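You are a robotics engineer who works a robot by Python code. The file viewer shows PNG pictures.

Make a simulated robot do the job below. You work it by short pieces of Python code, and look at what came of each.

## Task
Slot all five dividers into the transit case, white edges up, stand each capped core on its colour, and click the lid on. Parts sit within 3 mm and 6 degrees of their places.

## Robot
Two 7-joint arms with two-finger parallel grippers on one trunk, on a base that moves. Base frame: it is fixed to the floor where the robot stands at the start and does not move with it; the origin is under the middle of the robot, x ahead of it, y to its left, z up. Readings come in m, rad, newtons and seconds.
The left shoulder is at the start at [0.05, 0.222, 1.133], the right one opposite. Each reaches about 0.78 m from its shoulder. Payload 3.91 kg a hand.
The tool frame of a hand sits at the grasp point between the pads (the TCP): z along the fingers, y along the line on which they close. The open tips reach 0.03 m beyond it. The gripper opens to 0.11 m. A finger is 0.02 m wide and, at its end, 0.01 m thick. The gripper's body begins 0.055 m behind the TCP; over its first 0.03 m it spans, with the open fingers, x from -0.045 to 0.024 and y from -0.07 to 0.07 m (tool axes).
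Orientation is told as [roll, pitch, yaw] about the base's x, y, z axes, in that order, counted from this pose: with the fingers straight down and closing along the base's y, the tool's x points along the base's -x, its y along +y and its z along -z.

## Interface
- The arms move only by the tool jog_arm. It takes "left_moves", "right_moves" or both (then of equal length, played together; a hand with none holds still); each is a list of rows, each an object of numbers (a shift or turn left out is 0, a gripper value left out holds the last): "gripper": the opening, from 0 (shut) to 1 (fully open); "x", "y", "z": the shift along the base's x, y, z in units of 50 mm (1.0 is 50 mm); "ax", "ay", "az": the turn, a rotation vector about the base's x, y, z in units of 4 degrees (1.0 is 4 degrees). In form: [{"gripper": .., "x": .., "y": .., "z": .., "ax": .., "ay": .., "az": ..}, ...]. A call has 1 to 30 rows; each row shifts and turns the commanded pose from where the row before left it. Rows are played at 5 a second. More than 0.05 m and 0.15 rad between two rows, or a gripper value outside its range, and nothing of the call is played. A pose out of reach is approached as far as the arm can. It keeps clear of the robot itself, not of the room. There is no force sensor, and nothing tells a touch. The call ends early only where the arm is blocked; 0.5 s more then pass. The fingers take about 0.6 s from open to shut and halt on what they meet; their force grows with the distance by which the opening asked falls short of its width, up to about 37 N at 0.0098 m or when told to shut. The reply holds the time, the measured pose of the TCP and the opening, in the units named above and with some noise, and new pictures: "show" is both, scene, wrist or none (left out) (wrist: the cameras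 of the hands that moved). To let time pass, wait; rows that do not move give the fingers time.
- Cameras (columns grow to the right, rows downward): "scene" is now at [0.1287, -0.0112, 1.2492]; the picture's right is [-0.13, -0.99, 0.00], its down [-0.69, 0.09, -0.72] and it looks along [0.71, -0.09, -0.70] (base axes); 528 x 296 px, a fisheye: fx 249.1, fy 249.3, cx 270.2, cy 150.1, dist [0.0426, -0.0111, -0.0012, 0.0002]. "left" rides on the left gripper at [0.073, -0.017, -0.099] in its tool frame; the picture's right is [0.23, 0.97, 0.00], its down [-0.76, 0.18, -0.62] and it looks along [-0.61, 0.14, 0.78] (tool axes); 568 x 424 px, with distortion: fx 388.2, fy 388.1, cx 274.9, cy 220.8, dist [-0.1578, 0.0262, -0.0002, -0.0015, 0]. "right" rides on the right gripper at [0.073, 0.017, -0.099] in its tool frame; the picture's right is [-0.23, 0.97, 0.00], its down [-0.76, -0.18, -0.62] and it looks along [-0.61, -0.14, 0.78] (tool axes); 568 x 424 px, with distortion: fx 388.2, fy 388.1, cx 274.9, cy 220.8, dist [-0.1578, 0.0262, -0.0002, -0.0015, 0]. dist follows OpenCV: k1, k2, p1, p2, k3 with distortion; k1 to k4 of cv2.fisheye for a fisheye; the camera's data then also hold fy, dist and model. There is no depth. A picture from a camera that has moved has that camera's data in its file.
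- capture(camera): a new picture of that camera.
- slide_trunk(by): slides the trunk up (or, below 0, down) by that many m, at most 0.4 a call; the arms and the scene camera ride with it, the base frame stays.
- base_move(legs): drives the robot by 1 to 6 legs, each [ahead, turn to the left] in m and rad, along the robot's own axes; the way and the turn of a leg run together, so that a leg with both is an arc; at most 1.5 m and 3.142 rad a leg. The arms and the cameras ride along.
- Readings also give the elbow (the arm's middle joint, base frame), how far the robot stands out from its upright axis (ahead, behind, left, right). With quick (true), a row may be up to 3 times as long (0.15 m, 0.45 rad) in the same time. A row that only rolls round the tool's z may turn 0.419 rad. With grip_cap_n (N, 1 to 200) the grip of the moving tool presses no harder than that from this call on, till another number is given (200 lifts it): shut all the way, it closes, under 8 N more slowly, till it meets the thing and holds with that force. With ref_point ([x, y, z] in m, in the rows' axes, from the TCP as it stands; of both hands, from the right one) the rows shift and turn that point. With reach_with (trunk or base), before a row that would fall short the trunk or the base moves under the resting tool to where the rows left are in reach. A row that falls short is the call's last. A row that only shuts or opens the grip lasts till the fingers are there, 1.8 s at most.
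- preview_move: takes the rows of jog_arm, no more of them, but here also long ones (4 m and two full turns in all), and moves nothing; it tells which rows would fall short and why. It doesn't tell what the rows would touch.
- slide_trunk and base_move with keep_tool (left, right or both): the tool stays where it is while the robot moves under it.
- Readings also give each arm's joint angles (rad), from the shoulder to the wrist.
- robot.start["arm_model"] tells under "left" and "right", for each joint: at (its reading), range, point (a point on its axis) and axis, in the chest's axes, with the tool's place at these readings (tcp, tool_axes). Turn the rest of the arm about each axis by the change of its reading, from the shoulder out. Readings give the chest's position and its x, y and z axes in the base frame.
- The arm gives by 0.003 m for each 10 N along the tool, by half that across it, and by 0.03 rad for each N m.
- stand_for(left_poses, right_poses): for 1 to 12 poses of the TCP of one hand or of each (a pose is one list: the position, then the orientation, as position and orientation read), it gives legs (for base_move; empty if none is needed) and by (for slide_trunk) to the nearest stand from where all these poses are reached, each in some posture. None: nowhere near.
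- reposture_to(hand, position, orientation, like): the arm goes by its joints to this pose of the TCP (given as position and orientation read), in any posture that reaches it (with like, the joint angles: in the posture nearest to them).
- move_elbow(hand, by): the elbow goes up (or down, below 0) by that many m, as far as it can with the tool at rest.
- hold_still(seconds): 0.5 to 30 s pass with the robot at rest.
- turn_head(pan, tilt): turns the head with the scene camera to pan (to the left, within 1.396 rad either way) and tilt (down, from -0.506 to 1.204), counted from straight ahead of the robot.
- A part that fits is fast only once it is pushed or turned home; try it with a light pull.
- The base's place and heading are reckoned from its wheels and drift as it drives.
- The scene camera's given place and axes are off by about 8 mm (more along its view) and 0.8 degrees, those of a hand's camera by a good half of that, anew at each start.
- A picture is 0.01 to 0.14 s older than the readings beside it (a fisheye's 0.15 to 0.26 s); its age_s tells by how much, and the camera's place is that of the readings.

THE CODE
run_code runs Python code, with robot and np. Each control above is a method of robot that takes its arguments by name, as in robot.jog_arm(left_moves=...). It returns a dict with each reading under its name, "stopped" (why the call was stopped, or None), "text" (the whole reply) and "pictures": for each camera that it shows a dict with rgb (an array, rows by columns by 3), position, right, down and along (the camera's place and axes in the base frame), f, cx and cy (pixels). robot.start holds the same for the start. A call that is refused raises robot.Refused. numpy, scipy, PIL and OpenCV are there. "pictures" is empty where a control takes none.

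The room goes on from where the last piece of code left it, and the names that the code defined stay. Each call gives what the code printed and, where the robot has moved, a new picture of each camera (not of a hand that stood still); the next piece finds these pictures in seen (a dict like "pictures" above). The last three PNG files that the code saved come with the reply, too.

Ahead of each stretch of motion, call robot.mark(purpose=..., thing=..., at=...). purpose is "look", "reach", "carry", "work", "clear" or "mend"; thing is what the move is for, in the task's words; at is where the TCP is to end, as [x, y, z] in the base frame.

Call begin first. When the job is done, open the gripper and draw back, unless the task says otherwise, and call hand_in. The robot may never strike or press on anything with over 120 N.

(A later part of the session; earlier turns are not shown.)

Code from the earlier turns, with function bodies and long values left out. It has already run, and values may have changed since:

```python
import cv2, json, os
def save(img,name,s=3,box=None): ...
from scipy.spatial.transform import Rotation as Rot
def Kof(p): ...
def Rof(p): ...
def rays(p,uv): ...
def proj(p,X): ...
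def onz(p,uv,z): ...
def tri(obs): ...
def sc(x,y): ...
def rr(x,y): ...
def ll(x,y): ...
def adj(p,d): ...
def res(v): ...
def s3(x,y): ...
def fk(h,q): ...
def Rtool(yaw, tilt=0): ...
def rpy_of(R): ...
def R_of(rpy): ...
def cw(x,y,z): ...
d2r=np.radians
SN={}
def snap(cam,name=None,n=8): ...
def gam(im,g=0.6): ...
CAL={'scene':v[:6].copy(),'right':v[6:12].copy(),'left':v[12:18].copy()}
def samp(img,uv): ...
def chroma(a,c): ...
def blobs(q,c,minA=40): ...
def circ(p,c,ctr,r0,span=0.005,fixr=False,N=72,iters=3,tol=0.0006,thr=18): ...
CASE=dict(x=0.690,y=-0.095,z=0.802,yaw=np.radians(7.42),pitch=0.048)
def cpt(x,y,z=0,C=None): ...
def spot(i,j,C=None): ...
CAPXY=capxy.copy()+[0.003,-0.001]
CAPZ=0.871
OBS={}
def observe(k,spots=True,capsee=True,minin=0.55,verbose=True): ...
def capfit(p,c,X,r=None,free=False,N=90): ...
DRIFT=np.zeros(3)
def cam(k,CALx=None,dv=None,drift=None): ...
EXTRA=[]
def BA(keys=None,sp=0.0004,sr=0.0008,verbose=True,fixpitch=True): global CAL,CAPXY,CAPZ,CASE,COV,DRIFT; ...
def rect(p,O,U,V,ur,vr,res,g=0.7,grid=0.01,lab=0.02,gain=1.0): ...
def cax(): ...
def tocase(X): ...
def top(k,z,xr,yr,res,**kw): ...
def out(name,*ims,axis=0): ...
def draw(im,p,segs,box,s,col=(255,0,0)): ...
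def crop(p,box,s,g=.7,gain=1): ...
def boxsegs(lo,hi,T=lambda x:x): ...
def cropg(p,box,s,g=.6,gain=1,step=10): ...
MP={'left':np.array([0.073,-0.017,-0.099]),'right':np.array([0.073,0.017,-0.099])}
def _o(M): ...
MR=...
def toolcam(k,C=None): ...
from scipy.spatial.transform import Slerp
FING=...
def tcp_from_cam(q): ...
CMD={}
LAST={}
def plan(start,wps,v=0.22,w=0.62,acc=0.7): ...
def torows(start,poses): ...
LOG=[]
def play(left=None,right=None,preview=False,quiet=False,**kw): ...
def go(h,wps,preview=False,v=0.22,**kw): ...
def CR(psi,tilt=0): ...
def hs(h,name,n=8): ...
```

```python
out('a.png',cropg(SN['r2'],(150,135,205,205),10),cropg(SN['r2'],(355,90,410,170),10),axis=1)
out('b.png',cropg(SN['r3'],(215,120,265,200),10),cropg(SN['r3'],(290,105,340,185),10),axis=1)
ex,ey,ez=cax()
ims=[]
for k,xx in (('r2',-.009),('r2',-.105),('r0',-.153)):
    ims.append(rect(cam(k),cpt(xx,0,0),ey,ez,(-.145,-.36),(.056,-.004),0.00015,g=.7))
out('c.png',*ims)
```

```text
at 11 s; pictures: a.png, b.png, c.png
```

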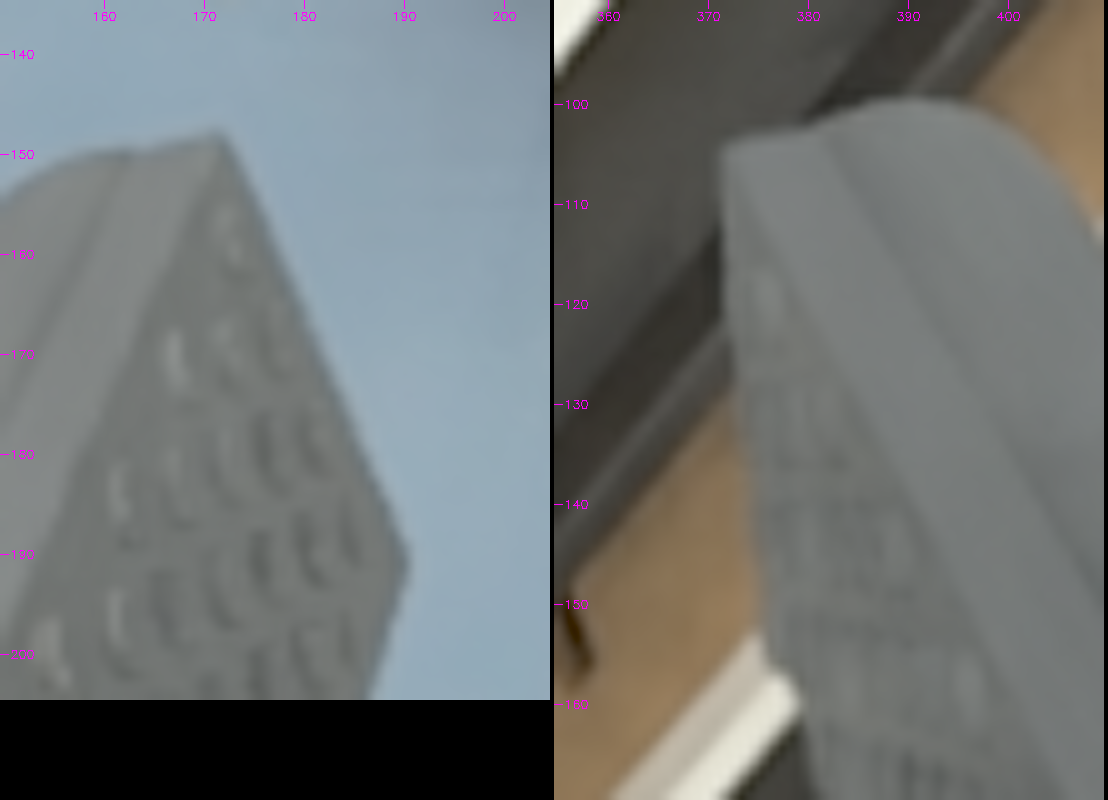

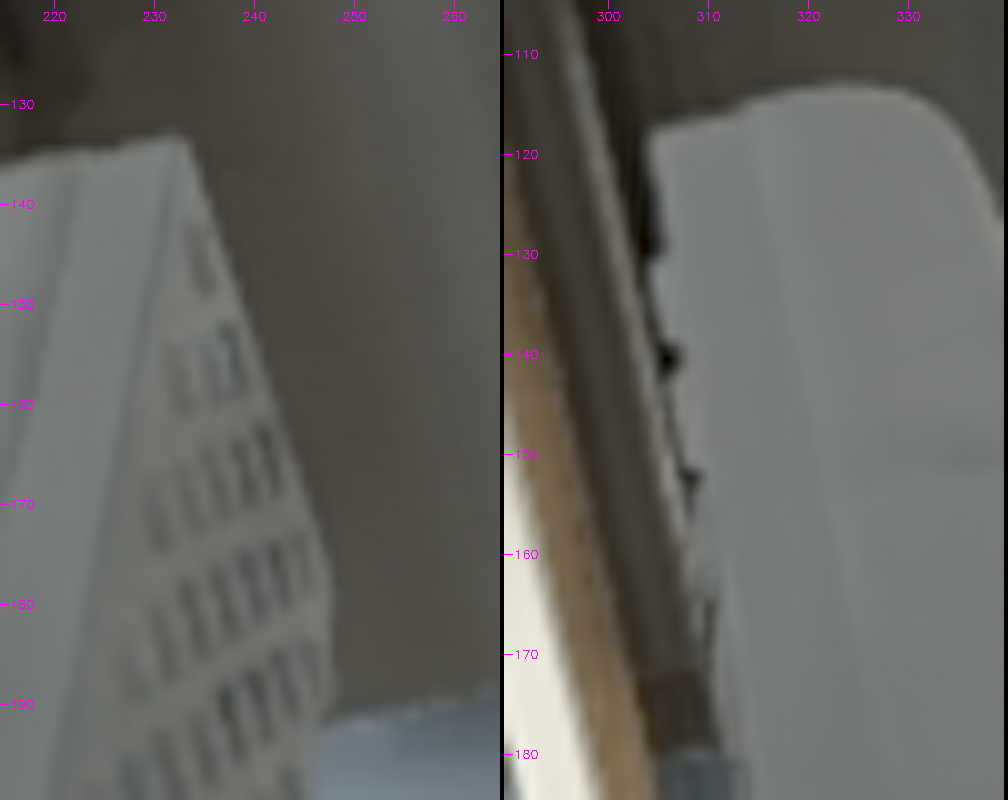

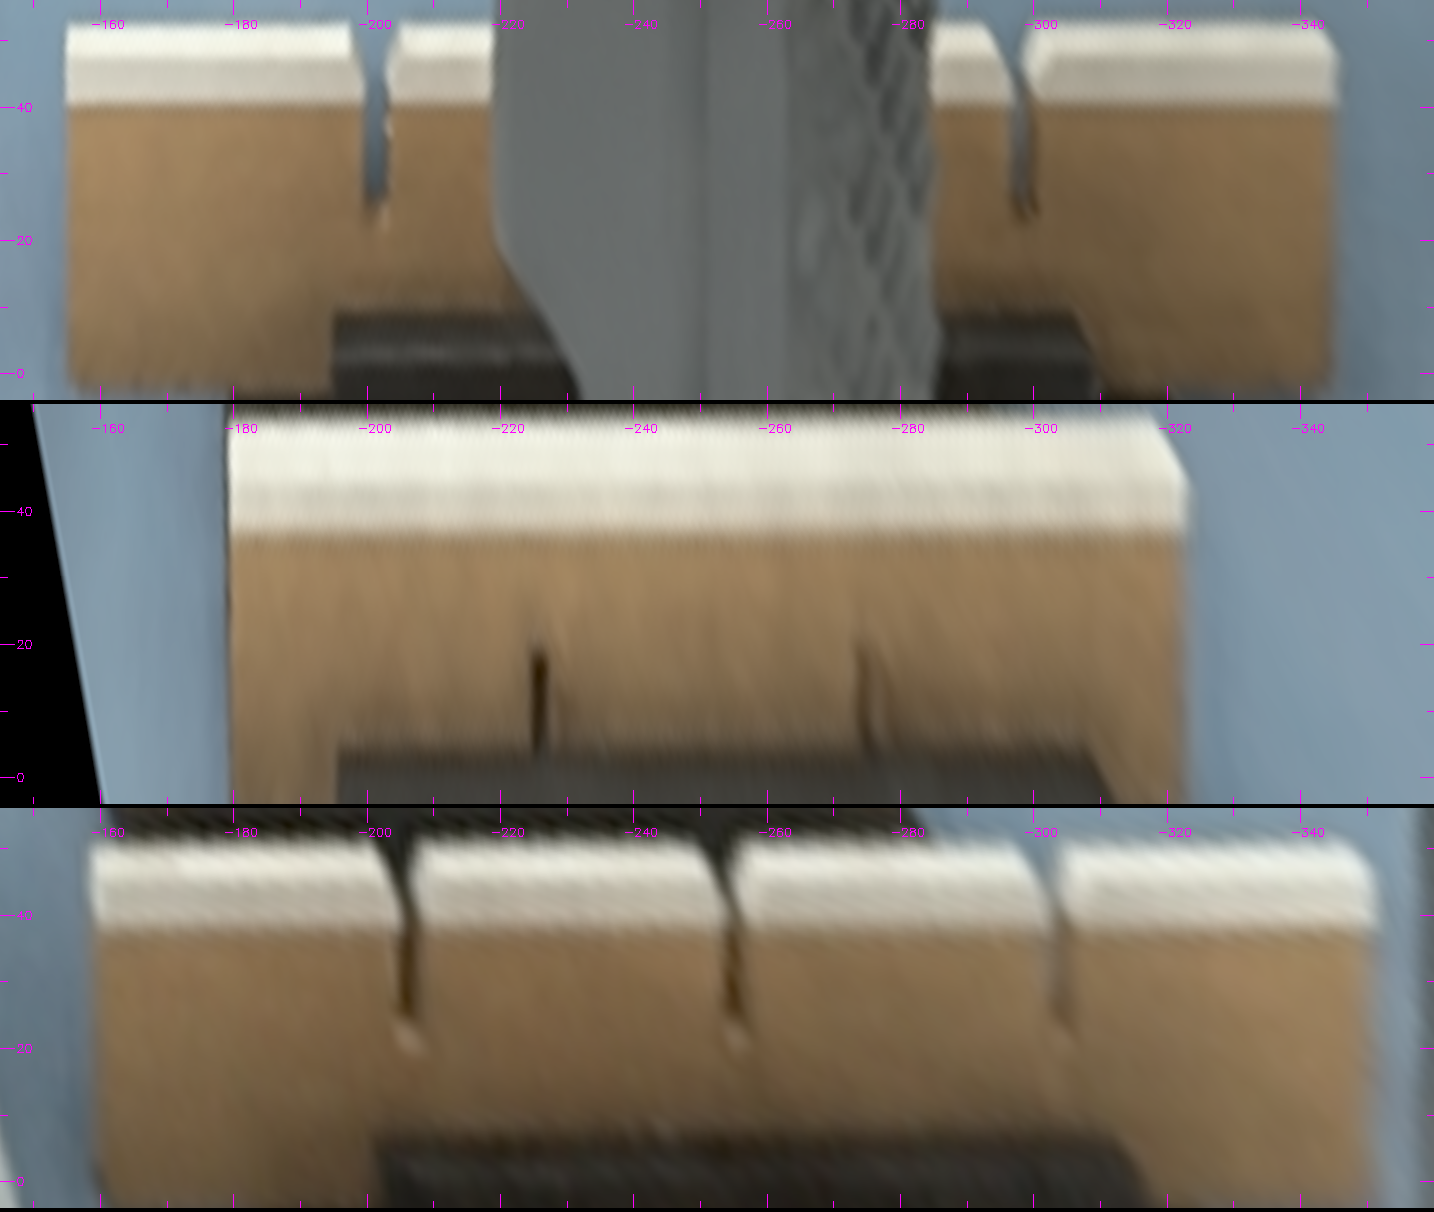

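```python
FING+=[('r2',0.0701,[(171.6,147.5),(190.5,190.7),(371.4,104.0),None]),('r3',0.024,[(233.0,132.6),None,(303.7,117.5),None])]
SN['r1']['gap']=SN['l1']['gap']=SN['r0']['gap']=SN['l0']['gap']=0.11
PR={}; PV={}
def par(n,v0,mu,sd): PV[n]=float(v0); PR[n]=(mu,sd)
for c in CAL:
    sd=[.005,.005,.008,.008,.008,.008] if c=='scene' else [.003,.003,.004,.005,.005,.005]
    for i in range(6): par((c,i),CAL[c][i],0,sd[i])
for a in ('x','y','z','yaw'): par(('case',a),CASE[a],CASE[a],.05)
for i in range(3): par(('drift',i),DRIFT[i],0,[.005,.005,.01][i])
par('capz',CAPZ,CAPZ,.05)
for n in range(12):
    for i in range(2): par(('cap',n,i),CAPXY[n,i],CAPXY[n,i],.02)
for n,a,b in (('fx',0,.001),('fw',.02,.0005),('fd',0.0005,.001),('fz',.03,.0007),('tz',-.003,.005),('tb',.091,.01),('tf',-.279,.01),('tl',.456,.01),('tr',-.44,.01),('tyaw',0,.01),
              ('dz',.047,.01),('dt',.003,.001),('dw',.007,.003),('dL',.19,.005),('dS',.142,.005),('ryaw',0,.02)): par(n,a,a,b)
DX=[-.0075,-.0555,-.1035,-.1515,-.1995]; DLONG=[1,0,0,1,0]
for n in range(5):
    par(('d',n,'x'),DX[n],DX[n],.01); par(('d',n,'y'),-.252,-.252,.01); par(('d',n,'yaw'),0,0,.003); par(('d',n,'lean'),0,0,.02)
def CS_(P): return dict(x=P['case','x'],y=P['case','y'],z=P['case','z'],yaw=P['case','yaw'],pitch=0.048)
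def CAL_(P): return {c:np.array([P[c,i] for i in range(6)]) for c in ('scene','left','right')}
def camP(k,P):
    return cam(k,CAL_(P),np.array([P.get(('dv',k,i),0) for i in range(6)]),np.array([P['drift',i] for i in range(3)]))
def dpt(P,n,u,side,dz,C=None):
    """point of rack divider n: u along y', side -1 near/+1 far face, dz under its top"""
    a=P['d',n,'yaw']+P['ryaw']; t=side*P['dt']/2-dz*P['d',n,'lean']
    return cpt(P['d',n,'x']+t-u*a,P['d',n,'y']+u,P['dz']-dz,C or CS_(P))
def dl(P,n): return P['dL' if DLONG[n] else 'dS']/2
def tpt(P,x,y,C=None):
    x=P[x];y=P[y]; return cpt(x-y*P['tyaw'],y+x*P['tyaw'],P['tz'],C or CS_(P))
def selfmask(k):
    q=SN[k]; H,W=q['img'].shape[:2]; m=np.zeros((H,W),np.uint8)
    if q['cam']=='scene': return m
    p=toolcam(k); g=q['gap']/2
    for sg in (-1,1):
        for (y0,y1,z0,z1) in ((g-.0008,g+.0125,-.04,.032),(g-.0008,g+.019,-.05,.010)):
            V=np.array([[x,sg*y,z] for x in (-.012,.013) for y in (y0,y1) for z in np.linspace(z0,z1,5)])
            c=(V-p['position'])@Rof(p); V=V[np.hypot(c[:,0],c[:,1])<1.3*c[:,2]]
            cv2.fillConvexPoly(m,cv2.convexHull(proj(p,V).round().astype(np.int32)),1)
    cv2.fillConvexPoly(m,np.array([(0,314),(568,226),(568,424),(0,424)] if q['cam']=='right' else [(0,236),(300,282),(568,312),(568,424),(0,424)],np.int32),1)
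    return m
lum=lambda a:a.mean(-1)
iswhite=lambda a:(a.min(-1)>140)&(np.abs(a[...,0]-a[...,2])<45)&(a[...,0]>=a[...,2]-8)
isbrown=lambda a:(a[...,0]-a[...,2]>28)&(a[...,0]>a[...,1]+12)&(a[...,2]<125)
isblue=lambda a:(a[...,2]-a[...,0]>25)
def edge(p,a,b,inside,ch,tin,tout,w=4,n=25,mask=None,d0=1.8,minc=15):
    """sub-pixel points on the edge a-b; 'inside' is a 3d point on the side where ch is high"""
    T=(np.arange(n)+.5)/n; X=a+(b-a)*T[:,None]; c=(X-p['position'])@Rof(p); H,W=p['img'].shape[:2]
    vis=(c[:,2]>.02)&((np.hypot(c[:,0],c[:,1])<1.15*c[:,2])|(p['model']=='fisheye')); X=X[vis]
    if len(X)==0: return np.zeros((0,2))
    u=proj(p,X); t=proj(p,X+(b-a)*1e-3)-u; t/=np.linalg.norm(t,axis=1)[:,None]; nn=np.c_[-t[:,1],t[:,0]]
    sg=np.sign(np.einsum('ij,ij->i',proj(p,X+np.array(inside)*1e-4)-u,nn)); nn*=-sg[:,None]
    s_=np.arange(-w-d0-.5,w+d0+.51,.25); UV=u[:,None]+nn[:,None]*s_[None,:,None]
    A=(samp(p['img'],UV)+samp(p['img'],UV+t[:,None])+samp(p['img'],UV-t[:,None]))/3; V=ch(A); m=int(d0/.25); E=[]
    for i in range(len(u)):
        g=np.full(len(s_),-1e9); g[m:-m]=V[i,m-3:-m-3]-V[i,m+3:len(s_)-m+3]
        good=np.zeros(len(s_),bool); good[m:-m]=tin(A[i,:-2*m])&tout(A[i,2*m:]); g[~good]=-1e9
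        j=g.argmax()
        if g[j]<minc*.5 or j<=m or j>=len(s_)-m-1: continue
        hi,lo=V[i,j-m],V[i,j+m]
        if hi-lo<minc: continue
        mid=(hi+lo)/2; jj=[x for x in range(j-m,j+m) if V[i,x]>=mid>V[i,x+1]]
        if not jj: continue
        x=min(jj,key=lambda x:abs(x-j)); f=(V[i,x]-mid)/(V[i,x]-V[i,x+1]); e=UV[i,x]*(1-f)+UV[i,x+1]*f
        if not(3<e[0]<W-4 and 3<e[1]<H-4): continue
        if mask is not None and mask[int(round(e[1])),int(round(e[0]))]: continue
        E.append(e)
    return np.array(E).reshape(-1,2)
def camrays(p,E): return rays(p,E)@Rof(p)
EDG={}
def rackedges(k,w=4,divs=range(5),table=True):
    p=camP(k,PV); M=selfmask(k); ex,ey,ez=cax(); L=[]; pc=tocase(p['position'])[0]; P=PV
    def add(name,f,inside,ch,tin,tout,n,sg=0.25,**kw):
        a,b=f(PV,CS_(PV)); E=edge(p,a,b,inside,ch,tin,tout,w=w,n=n,mask=M,**kw)
        if len(E)>=max(2,n//6): L.append((name,f,E,camrays(p,E),sg*np.sqrt(max(1,len(E)/4))))
    notw=lambda a:~iswhite(a)
    for n in divs:
        sd=1 if pc[0]<P['d',n,'x'] else -1; dx=abs(pc[0]-P['d',n,'x'])
        add(('sil',n),lambda P,C,n=n,sd=sd:(dpt(P,n,-dl(P,n)+.003,sd,0,C),dpt(P,n,dl(P,n)-.003,sd,0,C)),-sd*ex,lum,iswhite,notw,40)
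        if dx>0.012:
            add(('wb',n),lambda P,C,n=n,sd=sd:(dpt(P,n,-dl(P,n)+.003,-sd,P['dw'],C),dpt(P,n,dl(P,n)-.003,-sd,P['dw'],C)),ez,lambda a:a[...,2],iswhite,isbrown,40)
        for e in (-1,1):
            endvis=(pc[1]-(P['d',n,'y']+e*dl(P,n)))*e>0; s2=sd if endvis else -sd
            if dx>0.03:
                add(('end',n,e),lambda P,C,n=n,e=e,s2=s2:(dpt(P,n,e*dl(P,n),s2,.009,C),dpt(P,n,e*dl(P,n),s2,.040,C)),-e*ey,lambda a:a[...,0]-a[...,2],isbrown,isblue,12,sg=.35)
            if not endvis and p['cam']!='scene':
                add(('tip',n,e),lambda P,C,n=n,e=e:(dpt(P,n,e*dl(P,n),-.4,0,C),dpt(P,n,e*dl(P,n),.4,0,C)),-e*ey,lum,iswhite,notw,3,sg=.5)
    if table:
        nb=lambda a:~isblue(a)&(lum(a)>110); bl=lambda a:a[...,2]-a[...,0]
        add('tb',lambda P,C:(tpt(P,'tb','tl',C),tpt(P,'tb','tr',C)),-ex,bl,isblue,nb,80,sg=.4)
        add('tr',lambda P,C:(tpt(P,'tb','tr',C),tpt(P,'tf','tr',C)),ey,bl,isblue,nb,40,sg=.4)
        add('tl',lambda P,C:(tpt(P,'tb','tl',C),tpt(P,'tf','tl',C)),-ey,bl,isblue,nb,40,sg=.4)
    EDG[k]=L
def fingres(P):
    C=CAL_(P); o=[]
    for k,g,pts in FING:
        p=toolcam(k,C); X=[(P['fx']+sx*P['fw']/2,sy*(g/2+P['fd']),P['fz']) for sy in (-1,1) for sx in (1,-1)]
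        uv=proj(p,X); o+=[(uv[i]-pts[i])/0.5 for i in range(4) if pts[i] is not None]
    return np.concatenate(o)
def viewres(k,P,parts=False):
    p=camP(k,P); C=CS_(P); o={}
    if OBS.get(k):
        X=[spot(*b,C) if a=='spot' else [P['cap',b,0],P['cap',b,1],P['capz']] for a,b,_,_ in OBS[k]]
        sg=np.array([(0.12 if a=='spot' else 0.35)*(1 if w>.9 else 2.5)*(1.5 if p['cam']=='scene' else 1) for a,b,_,w in OBS[k]])
        e=proj(p,X)-np.array([x[2] for x in OBS[k]]); o['pts']=(e if parts else e/sg[:,None]).ravel()
    R=Rof(p)
    for name,f,E,r_,sg in EDG.get(k,[]):
        a,b=f(P,C); a=a-p['position']; b=b-p['position']
        n=np.array([a[1]*b[2]-a[2]*b[1],a[2]*b[0]-a[0]*b[2],a[0]*b[1]-a[1]*b[0]])@R; e=r_@n/np.linalg.norm(n)*p['f']; o[name]=e if parts else e/sg
    return o if parts else (np.concatenate(list(o.values())) if o else np.zeros(0))
def solve(keys,sp=0.0003,sr=0.0006,free=None,iters=6,verbose=True):
    global CAL,CASE,CAPZ,DRIFT,SD
    for k in keys:
        for i in range(6): par(('dv',k,i),PV.get(('dv',k,i),0),0,sp if i<3 else sr)
    N=[n for n in PV if (free is None or free(n)) and not(type(n)==tuple and n[0]=='dv' and n[1] not in keys)]
    mu=np.array([PR[n][0] for n in N]); sd=np.array([PR[n][1] for n in N])
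    blocks=[(k,lambda P,k=k:viewres(k,P)) for k in keys]+[(None,fingres)]+[(None,e) for e in EXTRA]
    class Rec(dict):
        def __getitem__(s,k): s.u.add(k); return dict.__getitem__(s,k)
        def get(s,k,d=None): s.u.add(k); return dict.get(s,k,d)
    for it in range(iters):
        x=np.array([PV[n] for n in N]); Hs=np.diag(1/sd**2); gr=(x-mu)/sd**2
        for k,fn in blocks:
            rec=Rec(PV); rec.u=set(); r0=fn(rec)
            if len(r0)==0: continue
            idx=[i for i,n in enumerate(N) if n in rec.u and not(k and type(n)==tuple and n[0] in CAL and n[0]!=SN[k]['cam'])]; J=np.zeros((len(r0),len(idx)))
            for c,i in enumerate(idx):
                PV[N[i]]+=1e-6; J[:,c]=(fn(PV)-r0)/1e-6; PV[N[i]]-=1e-6
            wt=1/(1+(r0/(2.0 if it>1 else 6))**2); Hs[np.ix_(idx,idx)]+=J.T@(J*wt[:,None]); gr[idx]+=J.T@(r0*wt)
        x=x-np.linalg.solve(Hs,gr)
        for n,a in zip(N,x): PV[n]=float(a)
    SD=dict(zip(N,np.sqrt(np.diag(np.linalg.inv(Hs)))))
    CAL=CAL_(PV); CASE=CS_(PV); CAPZ=PV['capz']; DRIFT=np.array([PV['drift',i] for i in range(3)])
    for n in range(12): CAPXY[n]=PV['cap',n,0],PV['cap',n,1]
    for k in keys: SN[k]['dv']=np.array([PV['dv',k,i] for i in range(6)])
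    if verbose:
        for c in CAL: print(c,np.round(CAL[c]*1e3,2),'+-',np.round([SD.get((c,i),0)*1e3 for i in range(6)],2))
        print({(n if type(n)==str else n[1]):(round(PV[n]*1e3,2),round(float(SD[n])*1e3,2)) for n in N if type(n)==str or n[0]=='case'})
        for k in keys:
            r_=viewres(k,PV,True); print(k,'med',round(float(np.median(np.abs(np.concatenate(list(r_.values()))))),2) if r_ else None,len(r_),'dv',np.round(SN[k]['dv']*1e3,2))
        print('fing',np.round(fingres(PV)*.5,1))
KEYS=['s0','l0','r0','s1','l1','r1','r2','r3']
for w in (9,5,3):
    for k in KEYS: rackedges(k,w=w if k[0]!='s' else 2,divs=range(5) if k[0]=='r' else [])
    solve(KEYS,verbose=w==3)
for n in range(5): print(n,[round(PV['d',n,a]*1e3,2) for a in ('x','y','yaw','lean')])
def showedges(k,name,box=(0,0,568,330),s=3):
    p=camP(k,PV); im=crop(p,box,s)
    for nm,f,E,_,_ in EDG[k]:
        draw(im,p,[f(PV,CASE)],np.array(box),s,(0,255,0))
        for e in E: cv2.circle(im,tuple(np.round((e-box[:2]+.5)*s-.5).astype(int)),2,(255,0,0),-1)
    out(name,im)
showedges('r1','a.png');showedges('r2','b.png');showedges('r3','c.png')
```

```text
scene [-1.75 -1.2  11.68 -5.11 -6.19 12.83] +- [1.3  1.54 0.92 2.24 1.99 1.34]
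left [ 0.44  1.22 -2.01  1.09  2.97 -2.8 ] +- [0.27 0.63 0.68 1.63 1.43 1.12]
right [ 0.34  3.42  9.48 -2.19 -1.4   1.46] +- [0.22 0.59 0.65 1.06 1.07 0.97]
{'x': (693.41, 0.45), 'y': (-94.61, 0.39), 'z': (800.76, 0.88), 'yaw': (129.95, 1.5), 'capz': (871.11, 1.1), 'fx': (-0.11, 0.41), 'fw': (19.41, 0.13), 'fd': (0.58, 0.14), 'fz': (29.94, 0.67), 'tz': (-4.61, 0.92), 'tb': (93.51, 0.86), 'tf': (-279.0, 10.0), 'tl': (457.33, 0.81), 'tr': (-440.82, 0.92), 'tyaw': (0.35, 1.68), 'dz': (51.43, 0.57), 'dt': (2.94, 0.06), 'dw': (7.59, 0.17), 'dL': (187.82, 0.35), 'dS': (139.89, 0.28), 'ryaw': (0.5, 1.99)}
s0 med 0.09 4 dv [ 0.09  0.07 -0.05 -0.25  0.16  0.23]
l0 med 0.05 2 dv [ 0.    0.07  0.07 -0.14  0.09  0.09]
r0 med 0.09 10 dv [ 0.05 -0.1   0.12  0.25  0.02 -0.33]
s1 med 0.07 4 dv [-0.09 -0.07  0.06  0.22 -0.19 -0.16]
l1 med 0.08 3 dv [ 0.17 -0.1  -0.11  0.19  0.06 -0.02]
r1 med 0.09 28 dv [-0.27  0.39 -0.13 -0.47 -0.32  0.02]
r2 med 0.09 23 dv [ 0.17 -0.08 -0.09  0.18  0.28  0.17]
r3 med 0.1 11 dv [-0.16 -0.05  0.24 -0.07 -0.13  0.21]
fing [-0.3 -0.4 -0.   0.2  0.3 -0.3 -0.  -0.4  0.  -0.1 -0.   0.4 -0.2 -0.4  0.1  0.1  0.2 -0.2  0.2 -0.1 -0.3  0.2 -0.   0.6  0.2  0.3]
0 [-11.71, -251.96, 0.12, 3.39]
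1 [-59.6, -251.84, -0.21, 10.61]
2 [-107.39, -251.85, 1.2, 13.51]
3 [-155.4, -251.9, -0.52, 5.23]
4 [-203.23, -251.79, -0.57, 15.57]
at 11 s; pictures: a.png, b.png, c.png
```

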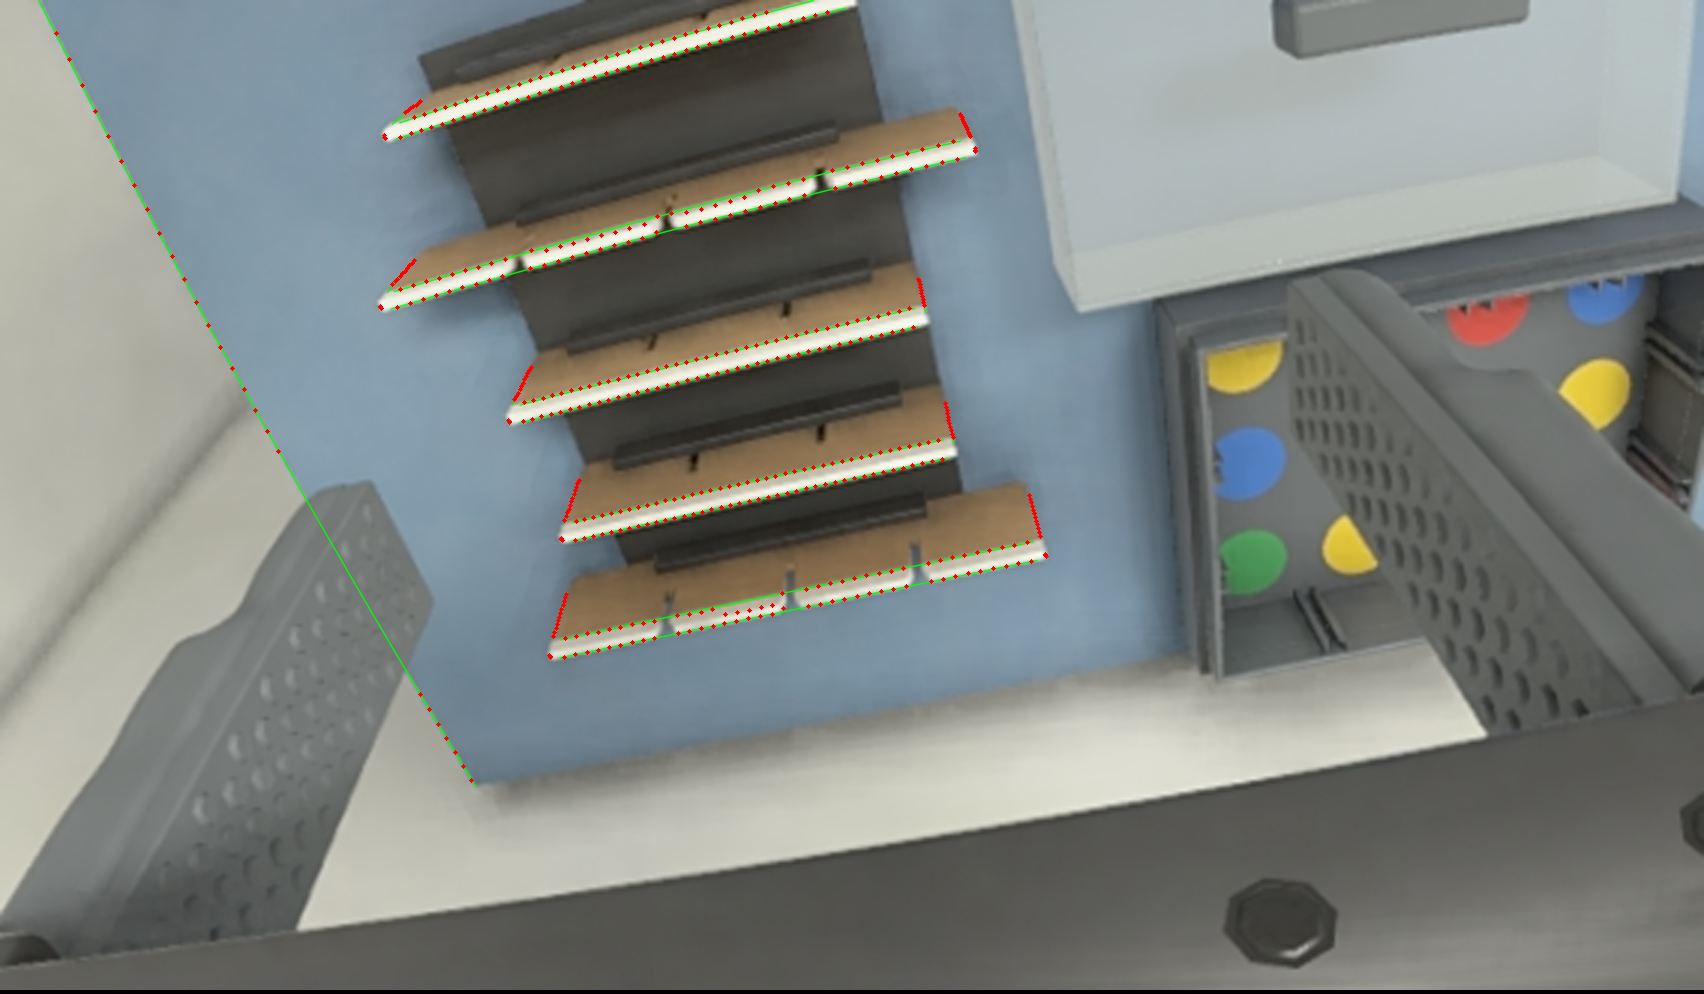

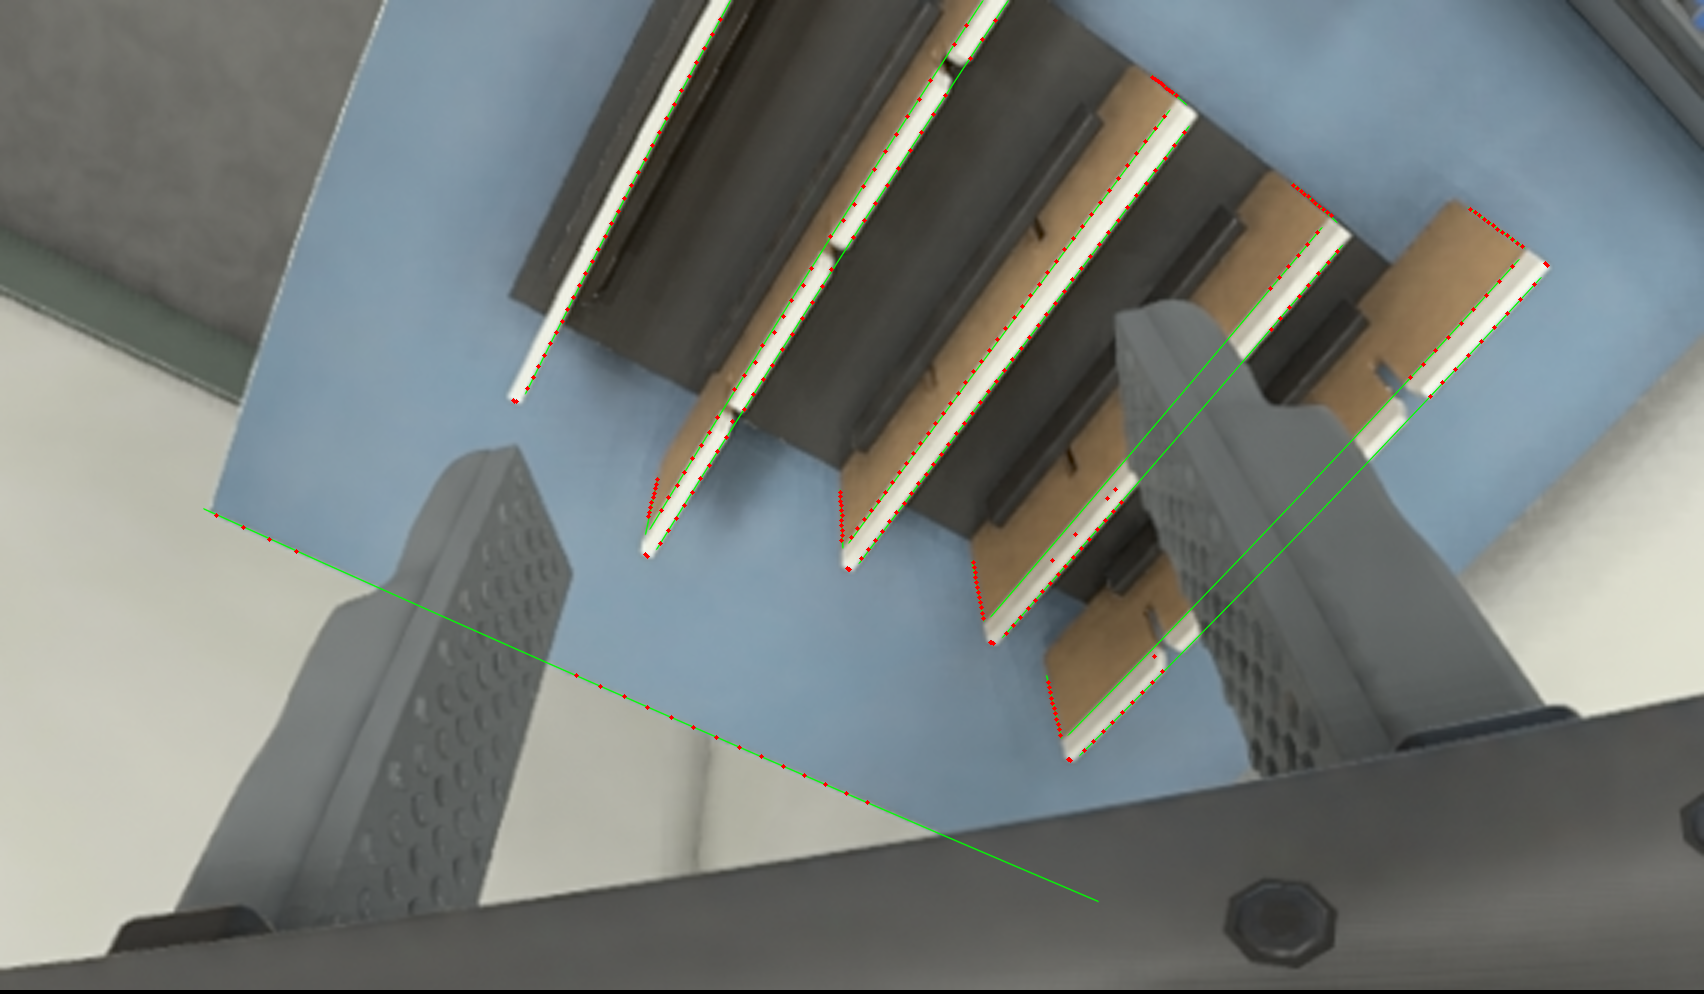

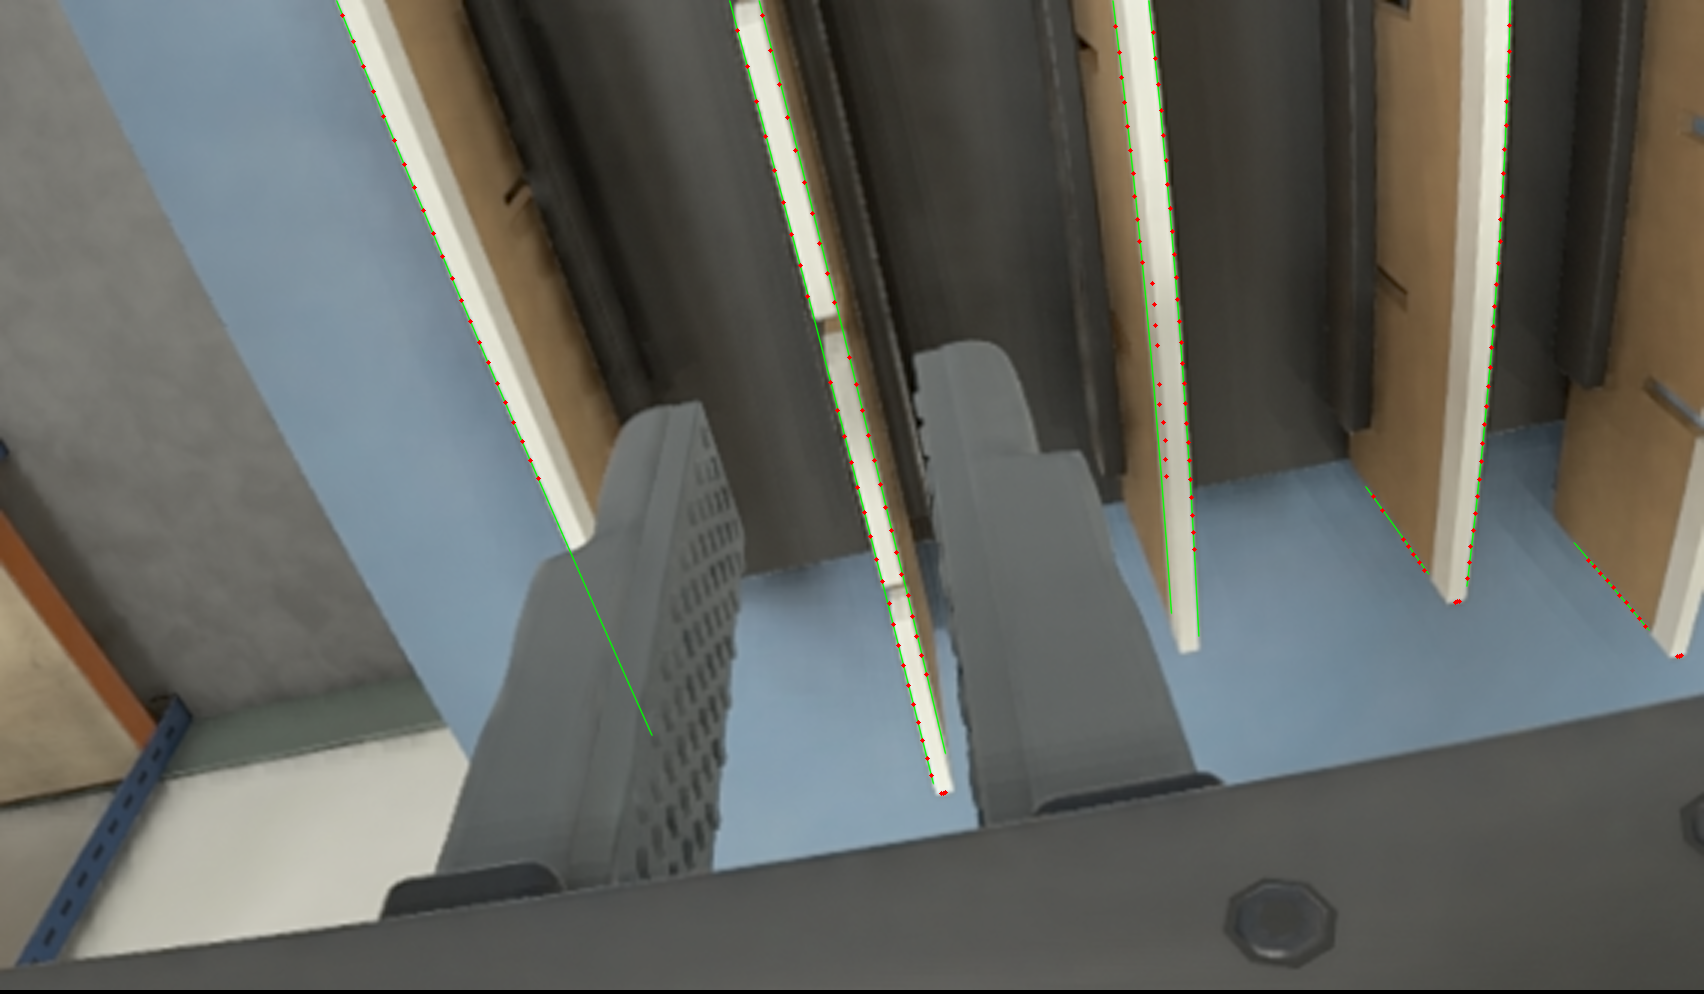

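```python
OFF={}
def setoff(k):
    q=SN[k]; t,R=tcp_from_cam(q); OFF[q['cam']]=(t-q['cmd'][0],R@q['cmd'][1].T); return t,R
def W(h,p=None,R=None,**kw):
    d=dict(kw)
    if p is not None: d['p']=np.array(p)-OFF[h][0]
    if R is not None: d['R']=OFF[h][1].T@R
    return d
setoff('r3')
tg=cpt(PV['d',3,'x'],PV['d',3,'y'],PV['dz']+.010)
robot.mark(purpose='reach',thing='long divider',at=list(tg))
go('right',[W('right',tg+[0,0,.025],CR(-90),r=.015),W('right',tg,g=.014,v=.1)])
hs('right','r4',4)
t,R=tcp_from_cam(SN['r4']); print(tocase(t)*1e3)
out('a.png',crop(SN['r4'],(0,0,568,330),3))
```

```text
right t 12.0 rows 4 case xyz mm [-156.1 -250.8   62.5] err mm [ 0.3  2.2 -0.7] rot err mrad [1.6 1.1 0.9] gap 0.0137 q [ 1.36  1.09 -1.6   2.03 -1.76  1.42 -0.63]
r4 cam-derived tcp - cmd mm [ 1.61  2.12 -1.73] rot [-0.8 -0.5 -0.8] | cam-read in tool [-0.29  1.27  1.07]
[[-154.8505 -251.0634   61.4666]]
at 12 s; pictures: scene, right, a.png
```

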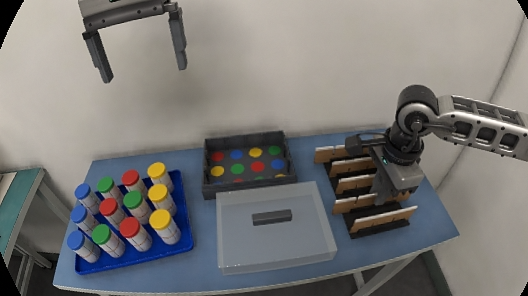

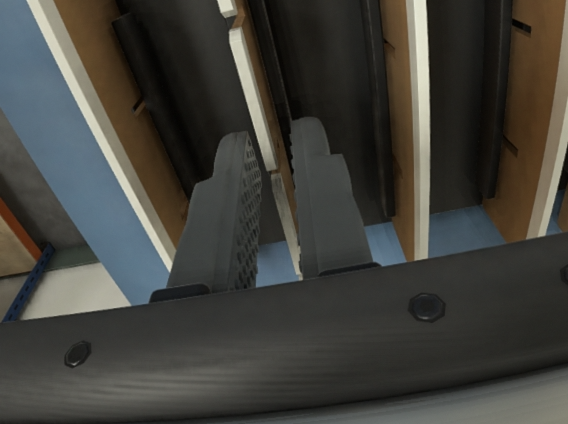

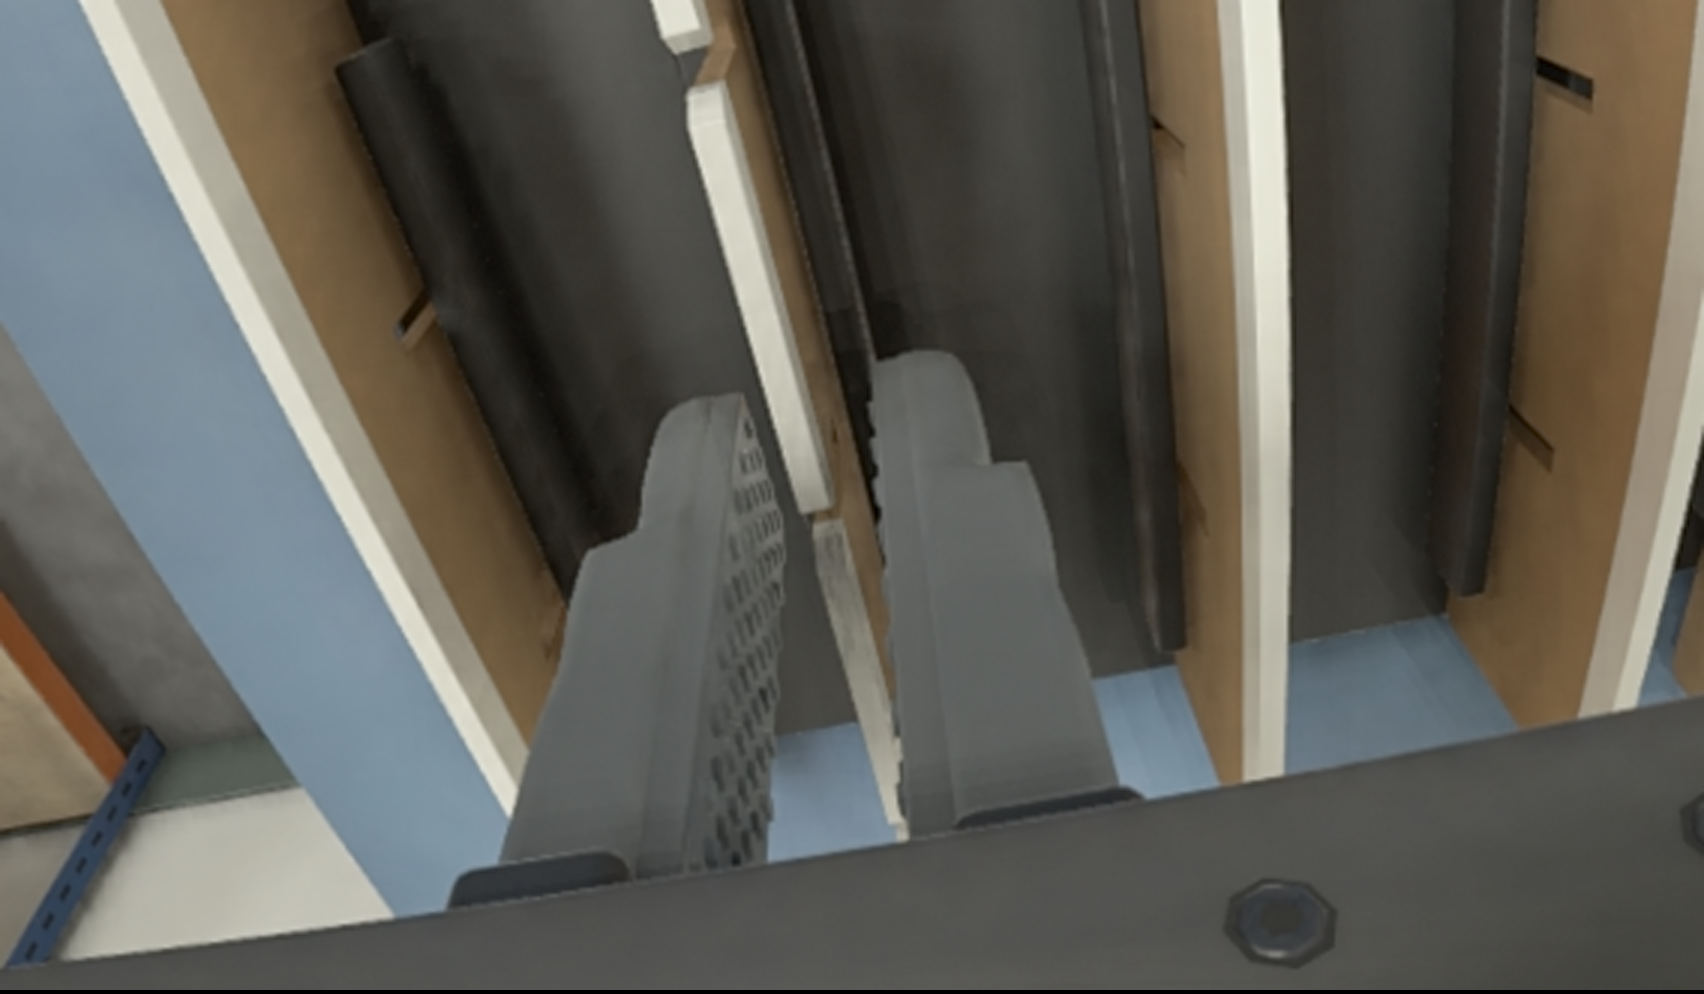

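```python
KEYS.append('r4')
iswhite=lambda a:(a.min(-1)>120)&(np.abs(a[...,0]-a[...,2])<45)&(a[...,0]>=a[...,2]-8)&(a[...,1]>a[...,0]-14)
for it in range(2):
    for k in ('r2','r3','r4'): rackedges(k,w=3)
    solve(KEYS,verbose=it==1)
for n in range(5): print(n,[round(PV['d',n,a]*1e3,2) for a in ('x','y','yaw','lean')])
def truetcp(k):
    p=cam(k); tc=toolcam(k); R=Rof(p)@Rof(tc).T; return p['position']-R@tc['position'],R
t,R=truetcp('r4'); print('tcp',tocase(t)*1e3,'divider top centre in tool',R.T@(dpt(PV,3,0,0,0)-t)*1e3, R.T@(dpt(PV,3,.094,0,0)-t)*1e3)
setoff('l1') if 'cmd' in SN['l1'] else None
print(tocase(np.c_[CAPXY,np.full(12,CAPZ)])*1e3)
OFF['left']=(np.zeros(3),np.eye(3))
go('left',[dict(p=np.r_[CAPXY[0],CAPZ+.13],R=CR(-45,15),g=.056),dict(p=np.r_[CAPXY[0],CAPZ+.02])],preview=True)
```

```text
scene [-1.84 -1.28 11.72 -5.22 -6.19 12.83] +- [1.3  1.54 0.92 2.24 1.99 1.33]
left [ 0.39  1.24 -1.97  0.99  3.16 -2.73] +- [0.27 0.62 0.68 1.6  1.42 1.11]
right [ 0.32  3.47  9.51 -2.13 -1.2   1.54] +- [0.21 0.58 0.65 0.99 1.01 0.95]
{'x': (693.47, 0.43), 'y': (-94.51, 0.38), 'z': (800.69, 0.87), 'yaw': (129.83, 1.49), 'capz': (871.12, 1.1), 'fx': (-0.15, 0.39), 'fw': (19.4, 0.13), 'fd': (0.58, 0.14), 'fz': (29.93, 0.67), 'tz': (-4.64, 0.92), 'tb': (93.54, 0.86), 'tf': (-279.0, 10.0), 'tl': (457.43, 0.8), 'tr': (-440.92, 0.9), 'tyaw': (0.37, 1.68), 'dz': (51.08, 0.52), 'dt': (3.04, 0.06), 'dw': (7.63, 0.14), 'dL': (188.08, 0.31), 'dS': (140.11, 0.24), 'ryaw': (-0.04, 1.96)}
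s0 med 0.09 4 dv [ 0.08  0.07 -0.05 -0.23  0.16  0.21]
l0 med 0.05 2 dv [ 0.    0.07  0.07 -0.15  0.12  0.03]
r0 med 0.08 10 dv [ 0.05 -0.12  0.15  0.28  0.01 -0.23]
s1 med 0.07 4 dv [-0.09 -0.07  0.06  0.21 -0.19 -0.14]
l1 med 0.07 3 dv [ 0.19 -0.1  -0.1   0.19  0.04  0.05]
r1 med 0.08 28 dv [-0.3   0.38 -0.13 -0.49 -0.35  0.06]
r2 med 0.08 23 dv [ 0.19 -0.12 -0.07  0.24  0.27  0.22]
r3 med 0.11 13 dv [-0.04 -0.19  0.19  0.03 -0.23  0.14]
r4 med 0.08 7 dv [-0.12  0.22 -0.01 -0.17  0.15 -0.12]
fing [-0.3 -0.4 -0.   0.2  0.3 -0.3 -0.  -0.4 -0.  -0.1 -0.1  0.4 -0.2 -0.4  0.1  0.1  0.2 -0.2  0.2 -0.1 -0.3  0.2 -0.   0.6  0.2  0.3]
0 [-11.44, -252.13, 0.51, -1.93]
1 [-59.38, -252.04, -0.23, 4.35]
2 [-107.29, -252.05, 0.74, 3.85]
3 [-155.33, -252.11, 0.13, 3.08]
4 [-203.22, -252.03, -1.15, 3.34]
tcp [[-155.0372 -251.3318   61.6923]] divider top centre in tool [-0.7794 -0.3185 10.6144] [93.2205 -0.19   10.6417]
[[-161.4661  167.9874   70.431 ]
 [-174.599   228.715    70.431 ]
 [-187.9021  289.6375   70.431 ]
 [-200.9204  350.7049   70.431 ]
 [-100.9073  181.3956   70.431 ]
 [-111.476   234.8964   70.431 ]
 [-125.3984  289.7335   70.431 ]
 [-140.0368  363.99     70.431 ]
 [ -39.92    194.201    70.431 ]
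 [ -53.1182  255.231    70.431 ]
 [ -66.229   316.2317   70.431 ]
 [ -79.4984  377.0611   70.431 ]]
11 rows every row is in reach
at 12 s; pictures: scene
```

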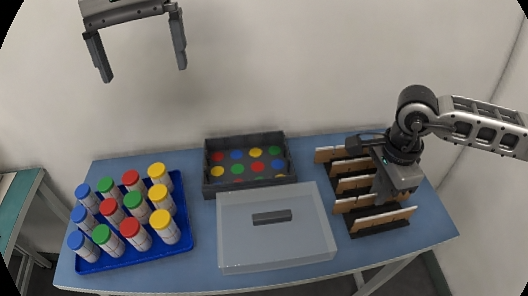

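```python
def grip(h,g,**kw):
    return play(**{h:[(CMD[h][0],CMD[h][1],g/0.11)]},**kw)
setoff('r4')
grip('right',0)
hs('right','r5',4)
tg=cpt(-.024,0,.128)
robot.mark(purpose='carry',thing='long divider',at=list(cpt(-.024,0,.06)))
p0=CMD['right'][0]
Rp_=plan(CMD['right'],[dict(p=p0+[0,0,.02],v=.08),dict(p=p0+[0,0,.09],r=.03),W('right',tg+[0,0,.02],CR(-90),r=.02),W('right',tg)])
Lp_=plan(CMD['left'],[dict(p=np.r_[CAPXY[0],CAPZ+.13],R=CR(-45,15),g=.056)])
play(left=Lp_,right=Rp_)
hs('right','r6'); hs('left','l2'); snap('scene','s6')
out('a.png',crop(SN['r6'],(0,0,568,330),3,.55)); out('b.png',crop(SN['l2'],(0,0,568,330),3,.6))
```

```text
right t 12.6 rows 1 case xyz mm [-156.3 -250.9   62.7] err mm [ 0.2  2.2 -0.6] rot err mrad [1.6 1.1 0.9] gap 0.0022 q [ 1.36  1.09 -1.6   2.04 -1.76  1.42 -0.63]
r5 cam-derived tcp - cmd mm [ 1.53  2.05 -1.66] rot [-0.5 -0.6 -0.7] | cam-read in tool [-0.36  1.29  1.1 ]
left t 15.4 rows 11 case xyz mm [-160.9  168.4  199.9] err mm [ 0.5  0.4 -0.5] rot err mrad [-4.9 -1.6 -2.2] gap 0.0557 q [ 1.77  1.01 -1.6   2.24 -1.52  1.38 -2.68]
right t 15.4 rows 11 case xyz mm [-25.1   0.5 129.8] err mm [0.4 2.4 0.1] rot err mrad [ 2.3 -1.1  2.1] gap 0.0022 q [ 1.53  0.13 -1.56  1.18 -1.61  1.56 -0.54]
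r6 cam-derived tcp - cmd mm [ 0.55  3.29 -2.33] rot [ 1.8 -2.9  1.7] | cam-read in tool [0.82 0.23 2.41]
l2 cam-derived tcp - cmd mm [ 1.63  1.45 -1.81] rot [-2.4 -1.6 -3.2] | cam-read in tool [0.06 1.5  1.32]
at 15 s; pictures: scene, right, left, a.png, b.png
```

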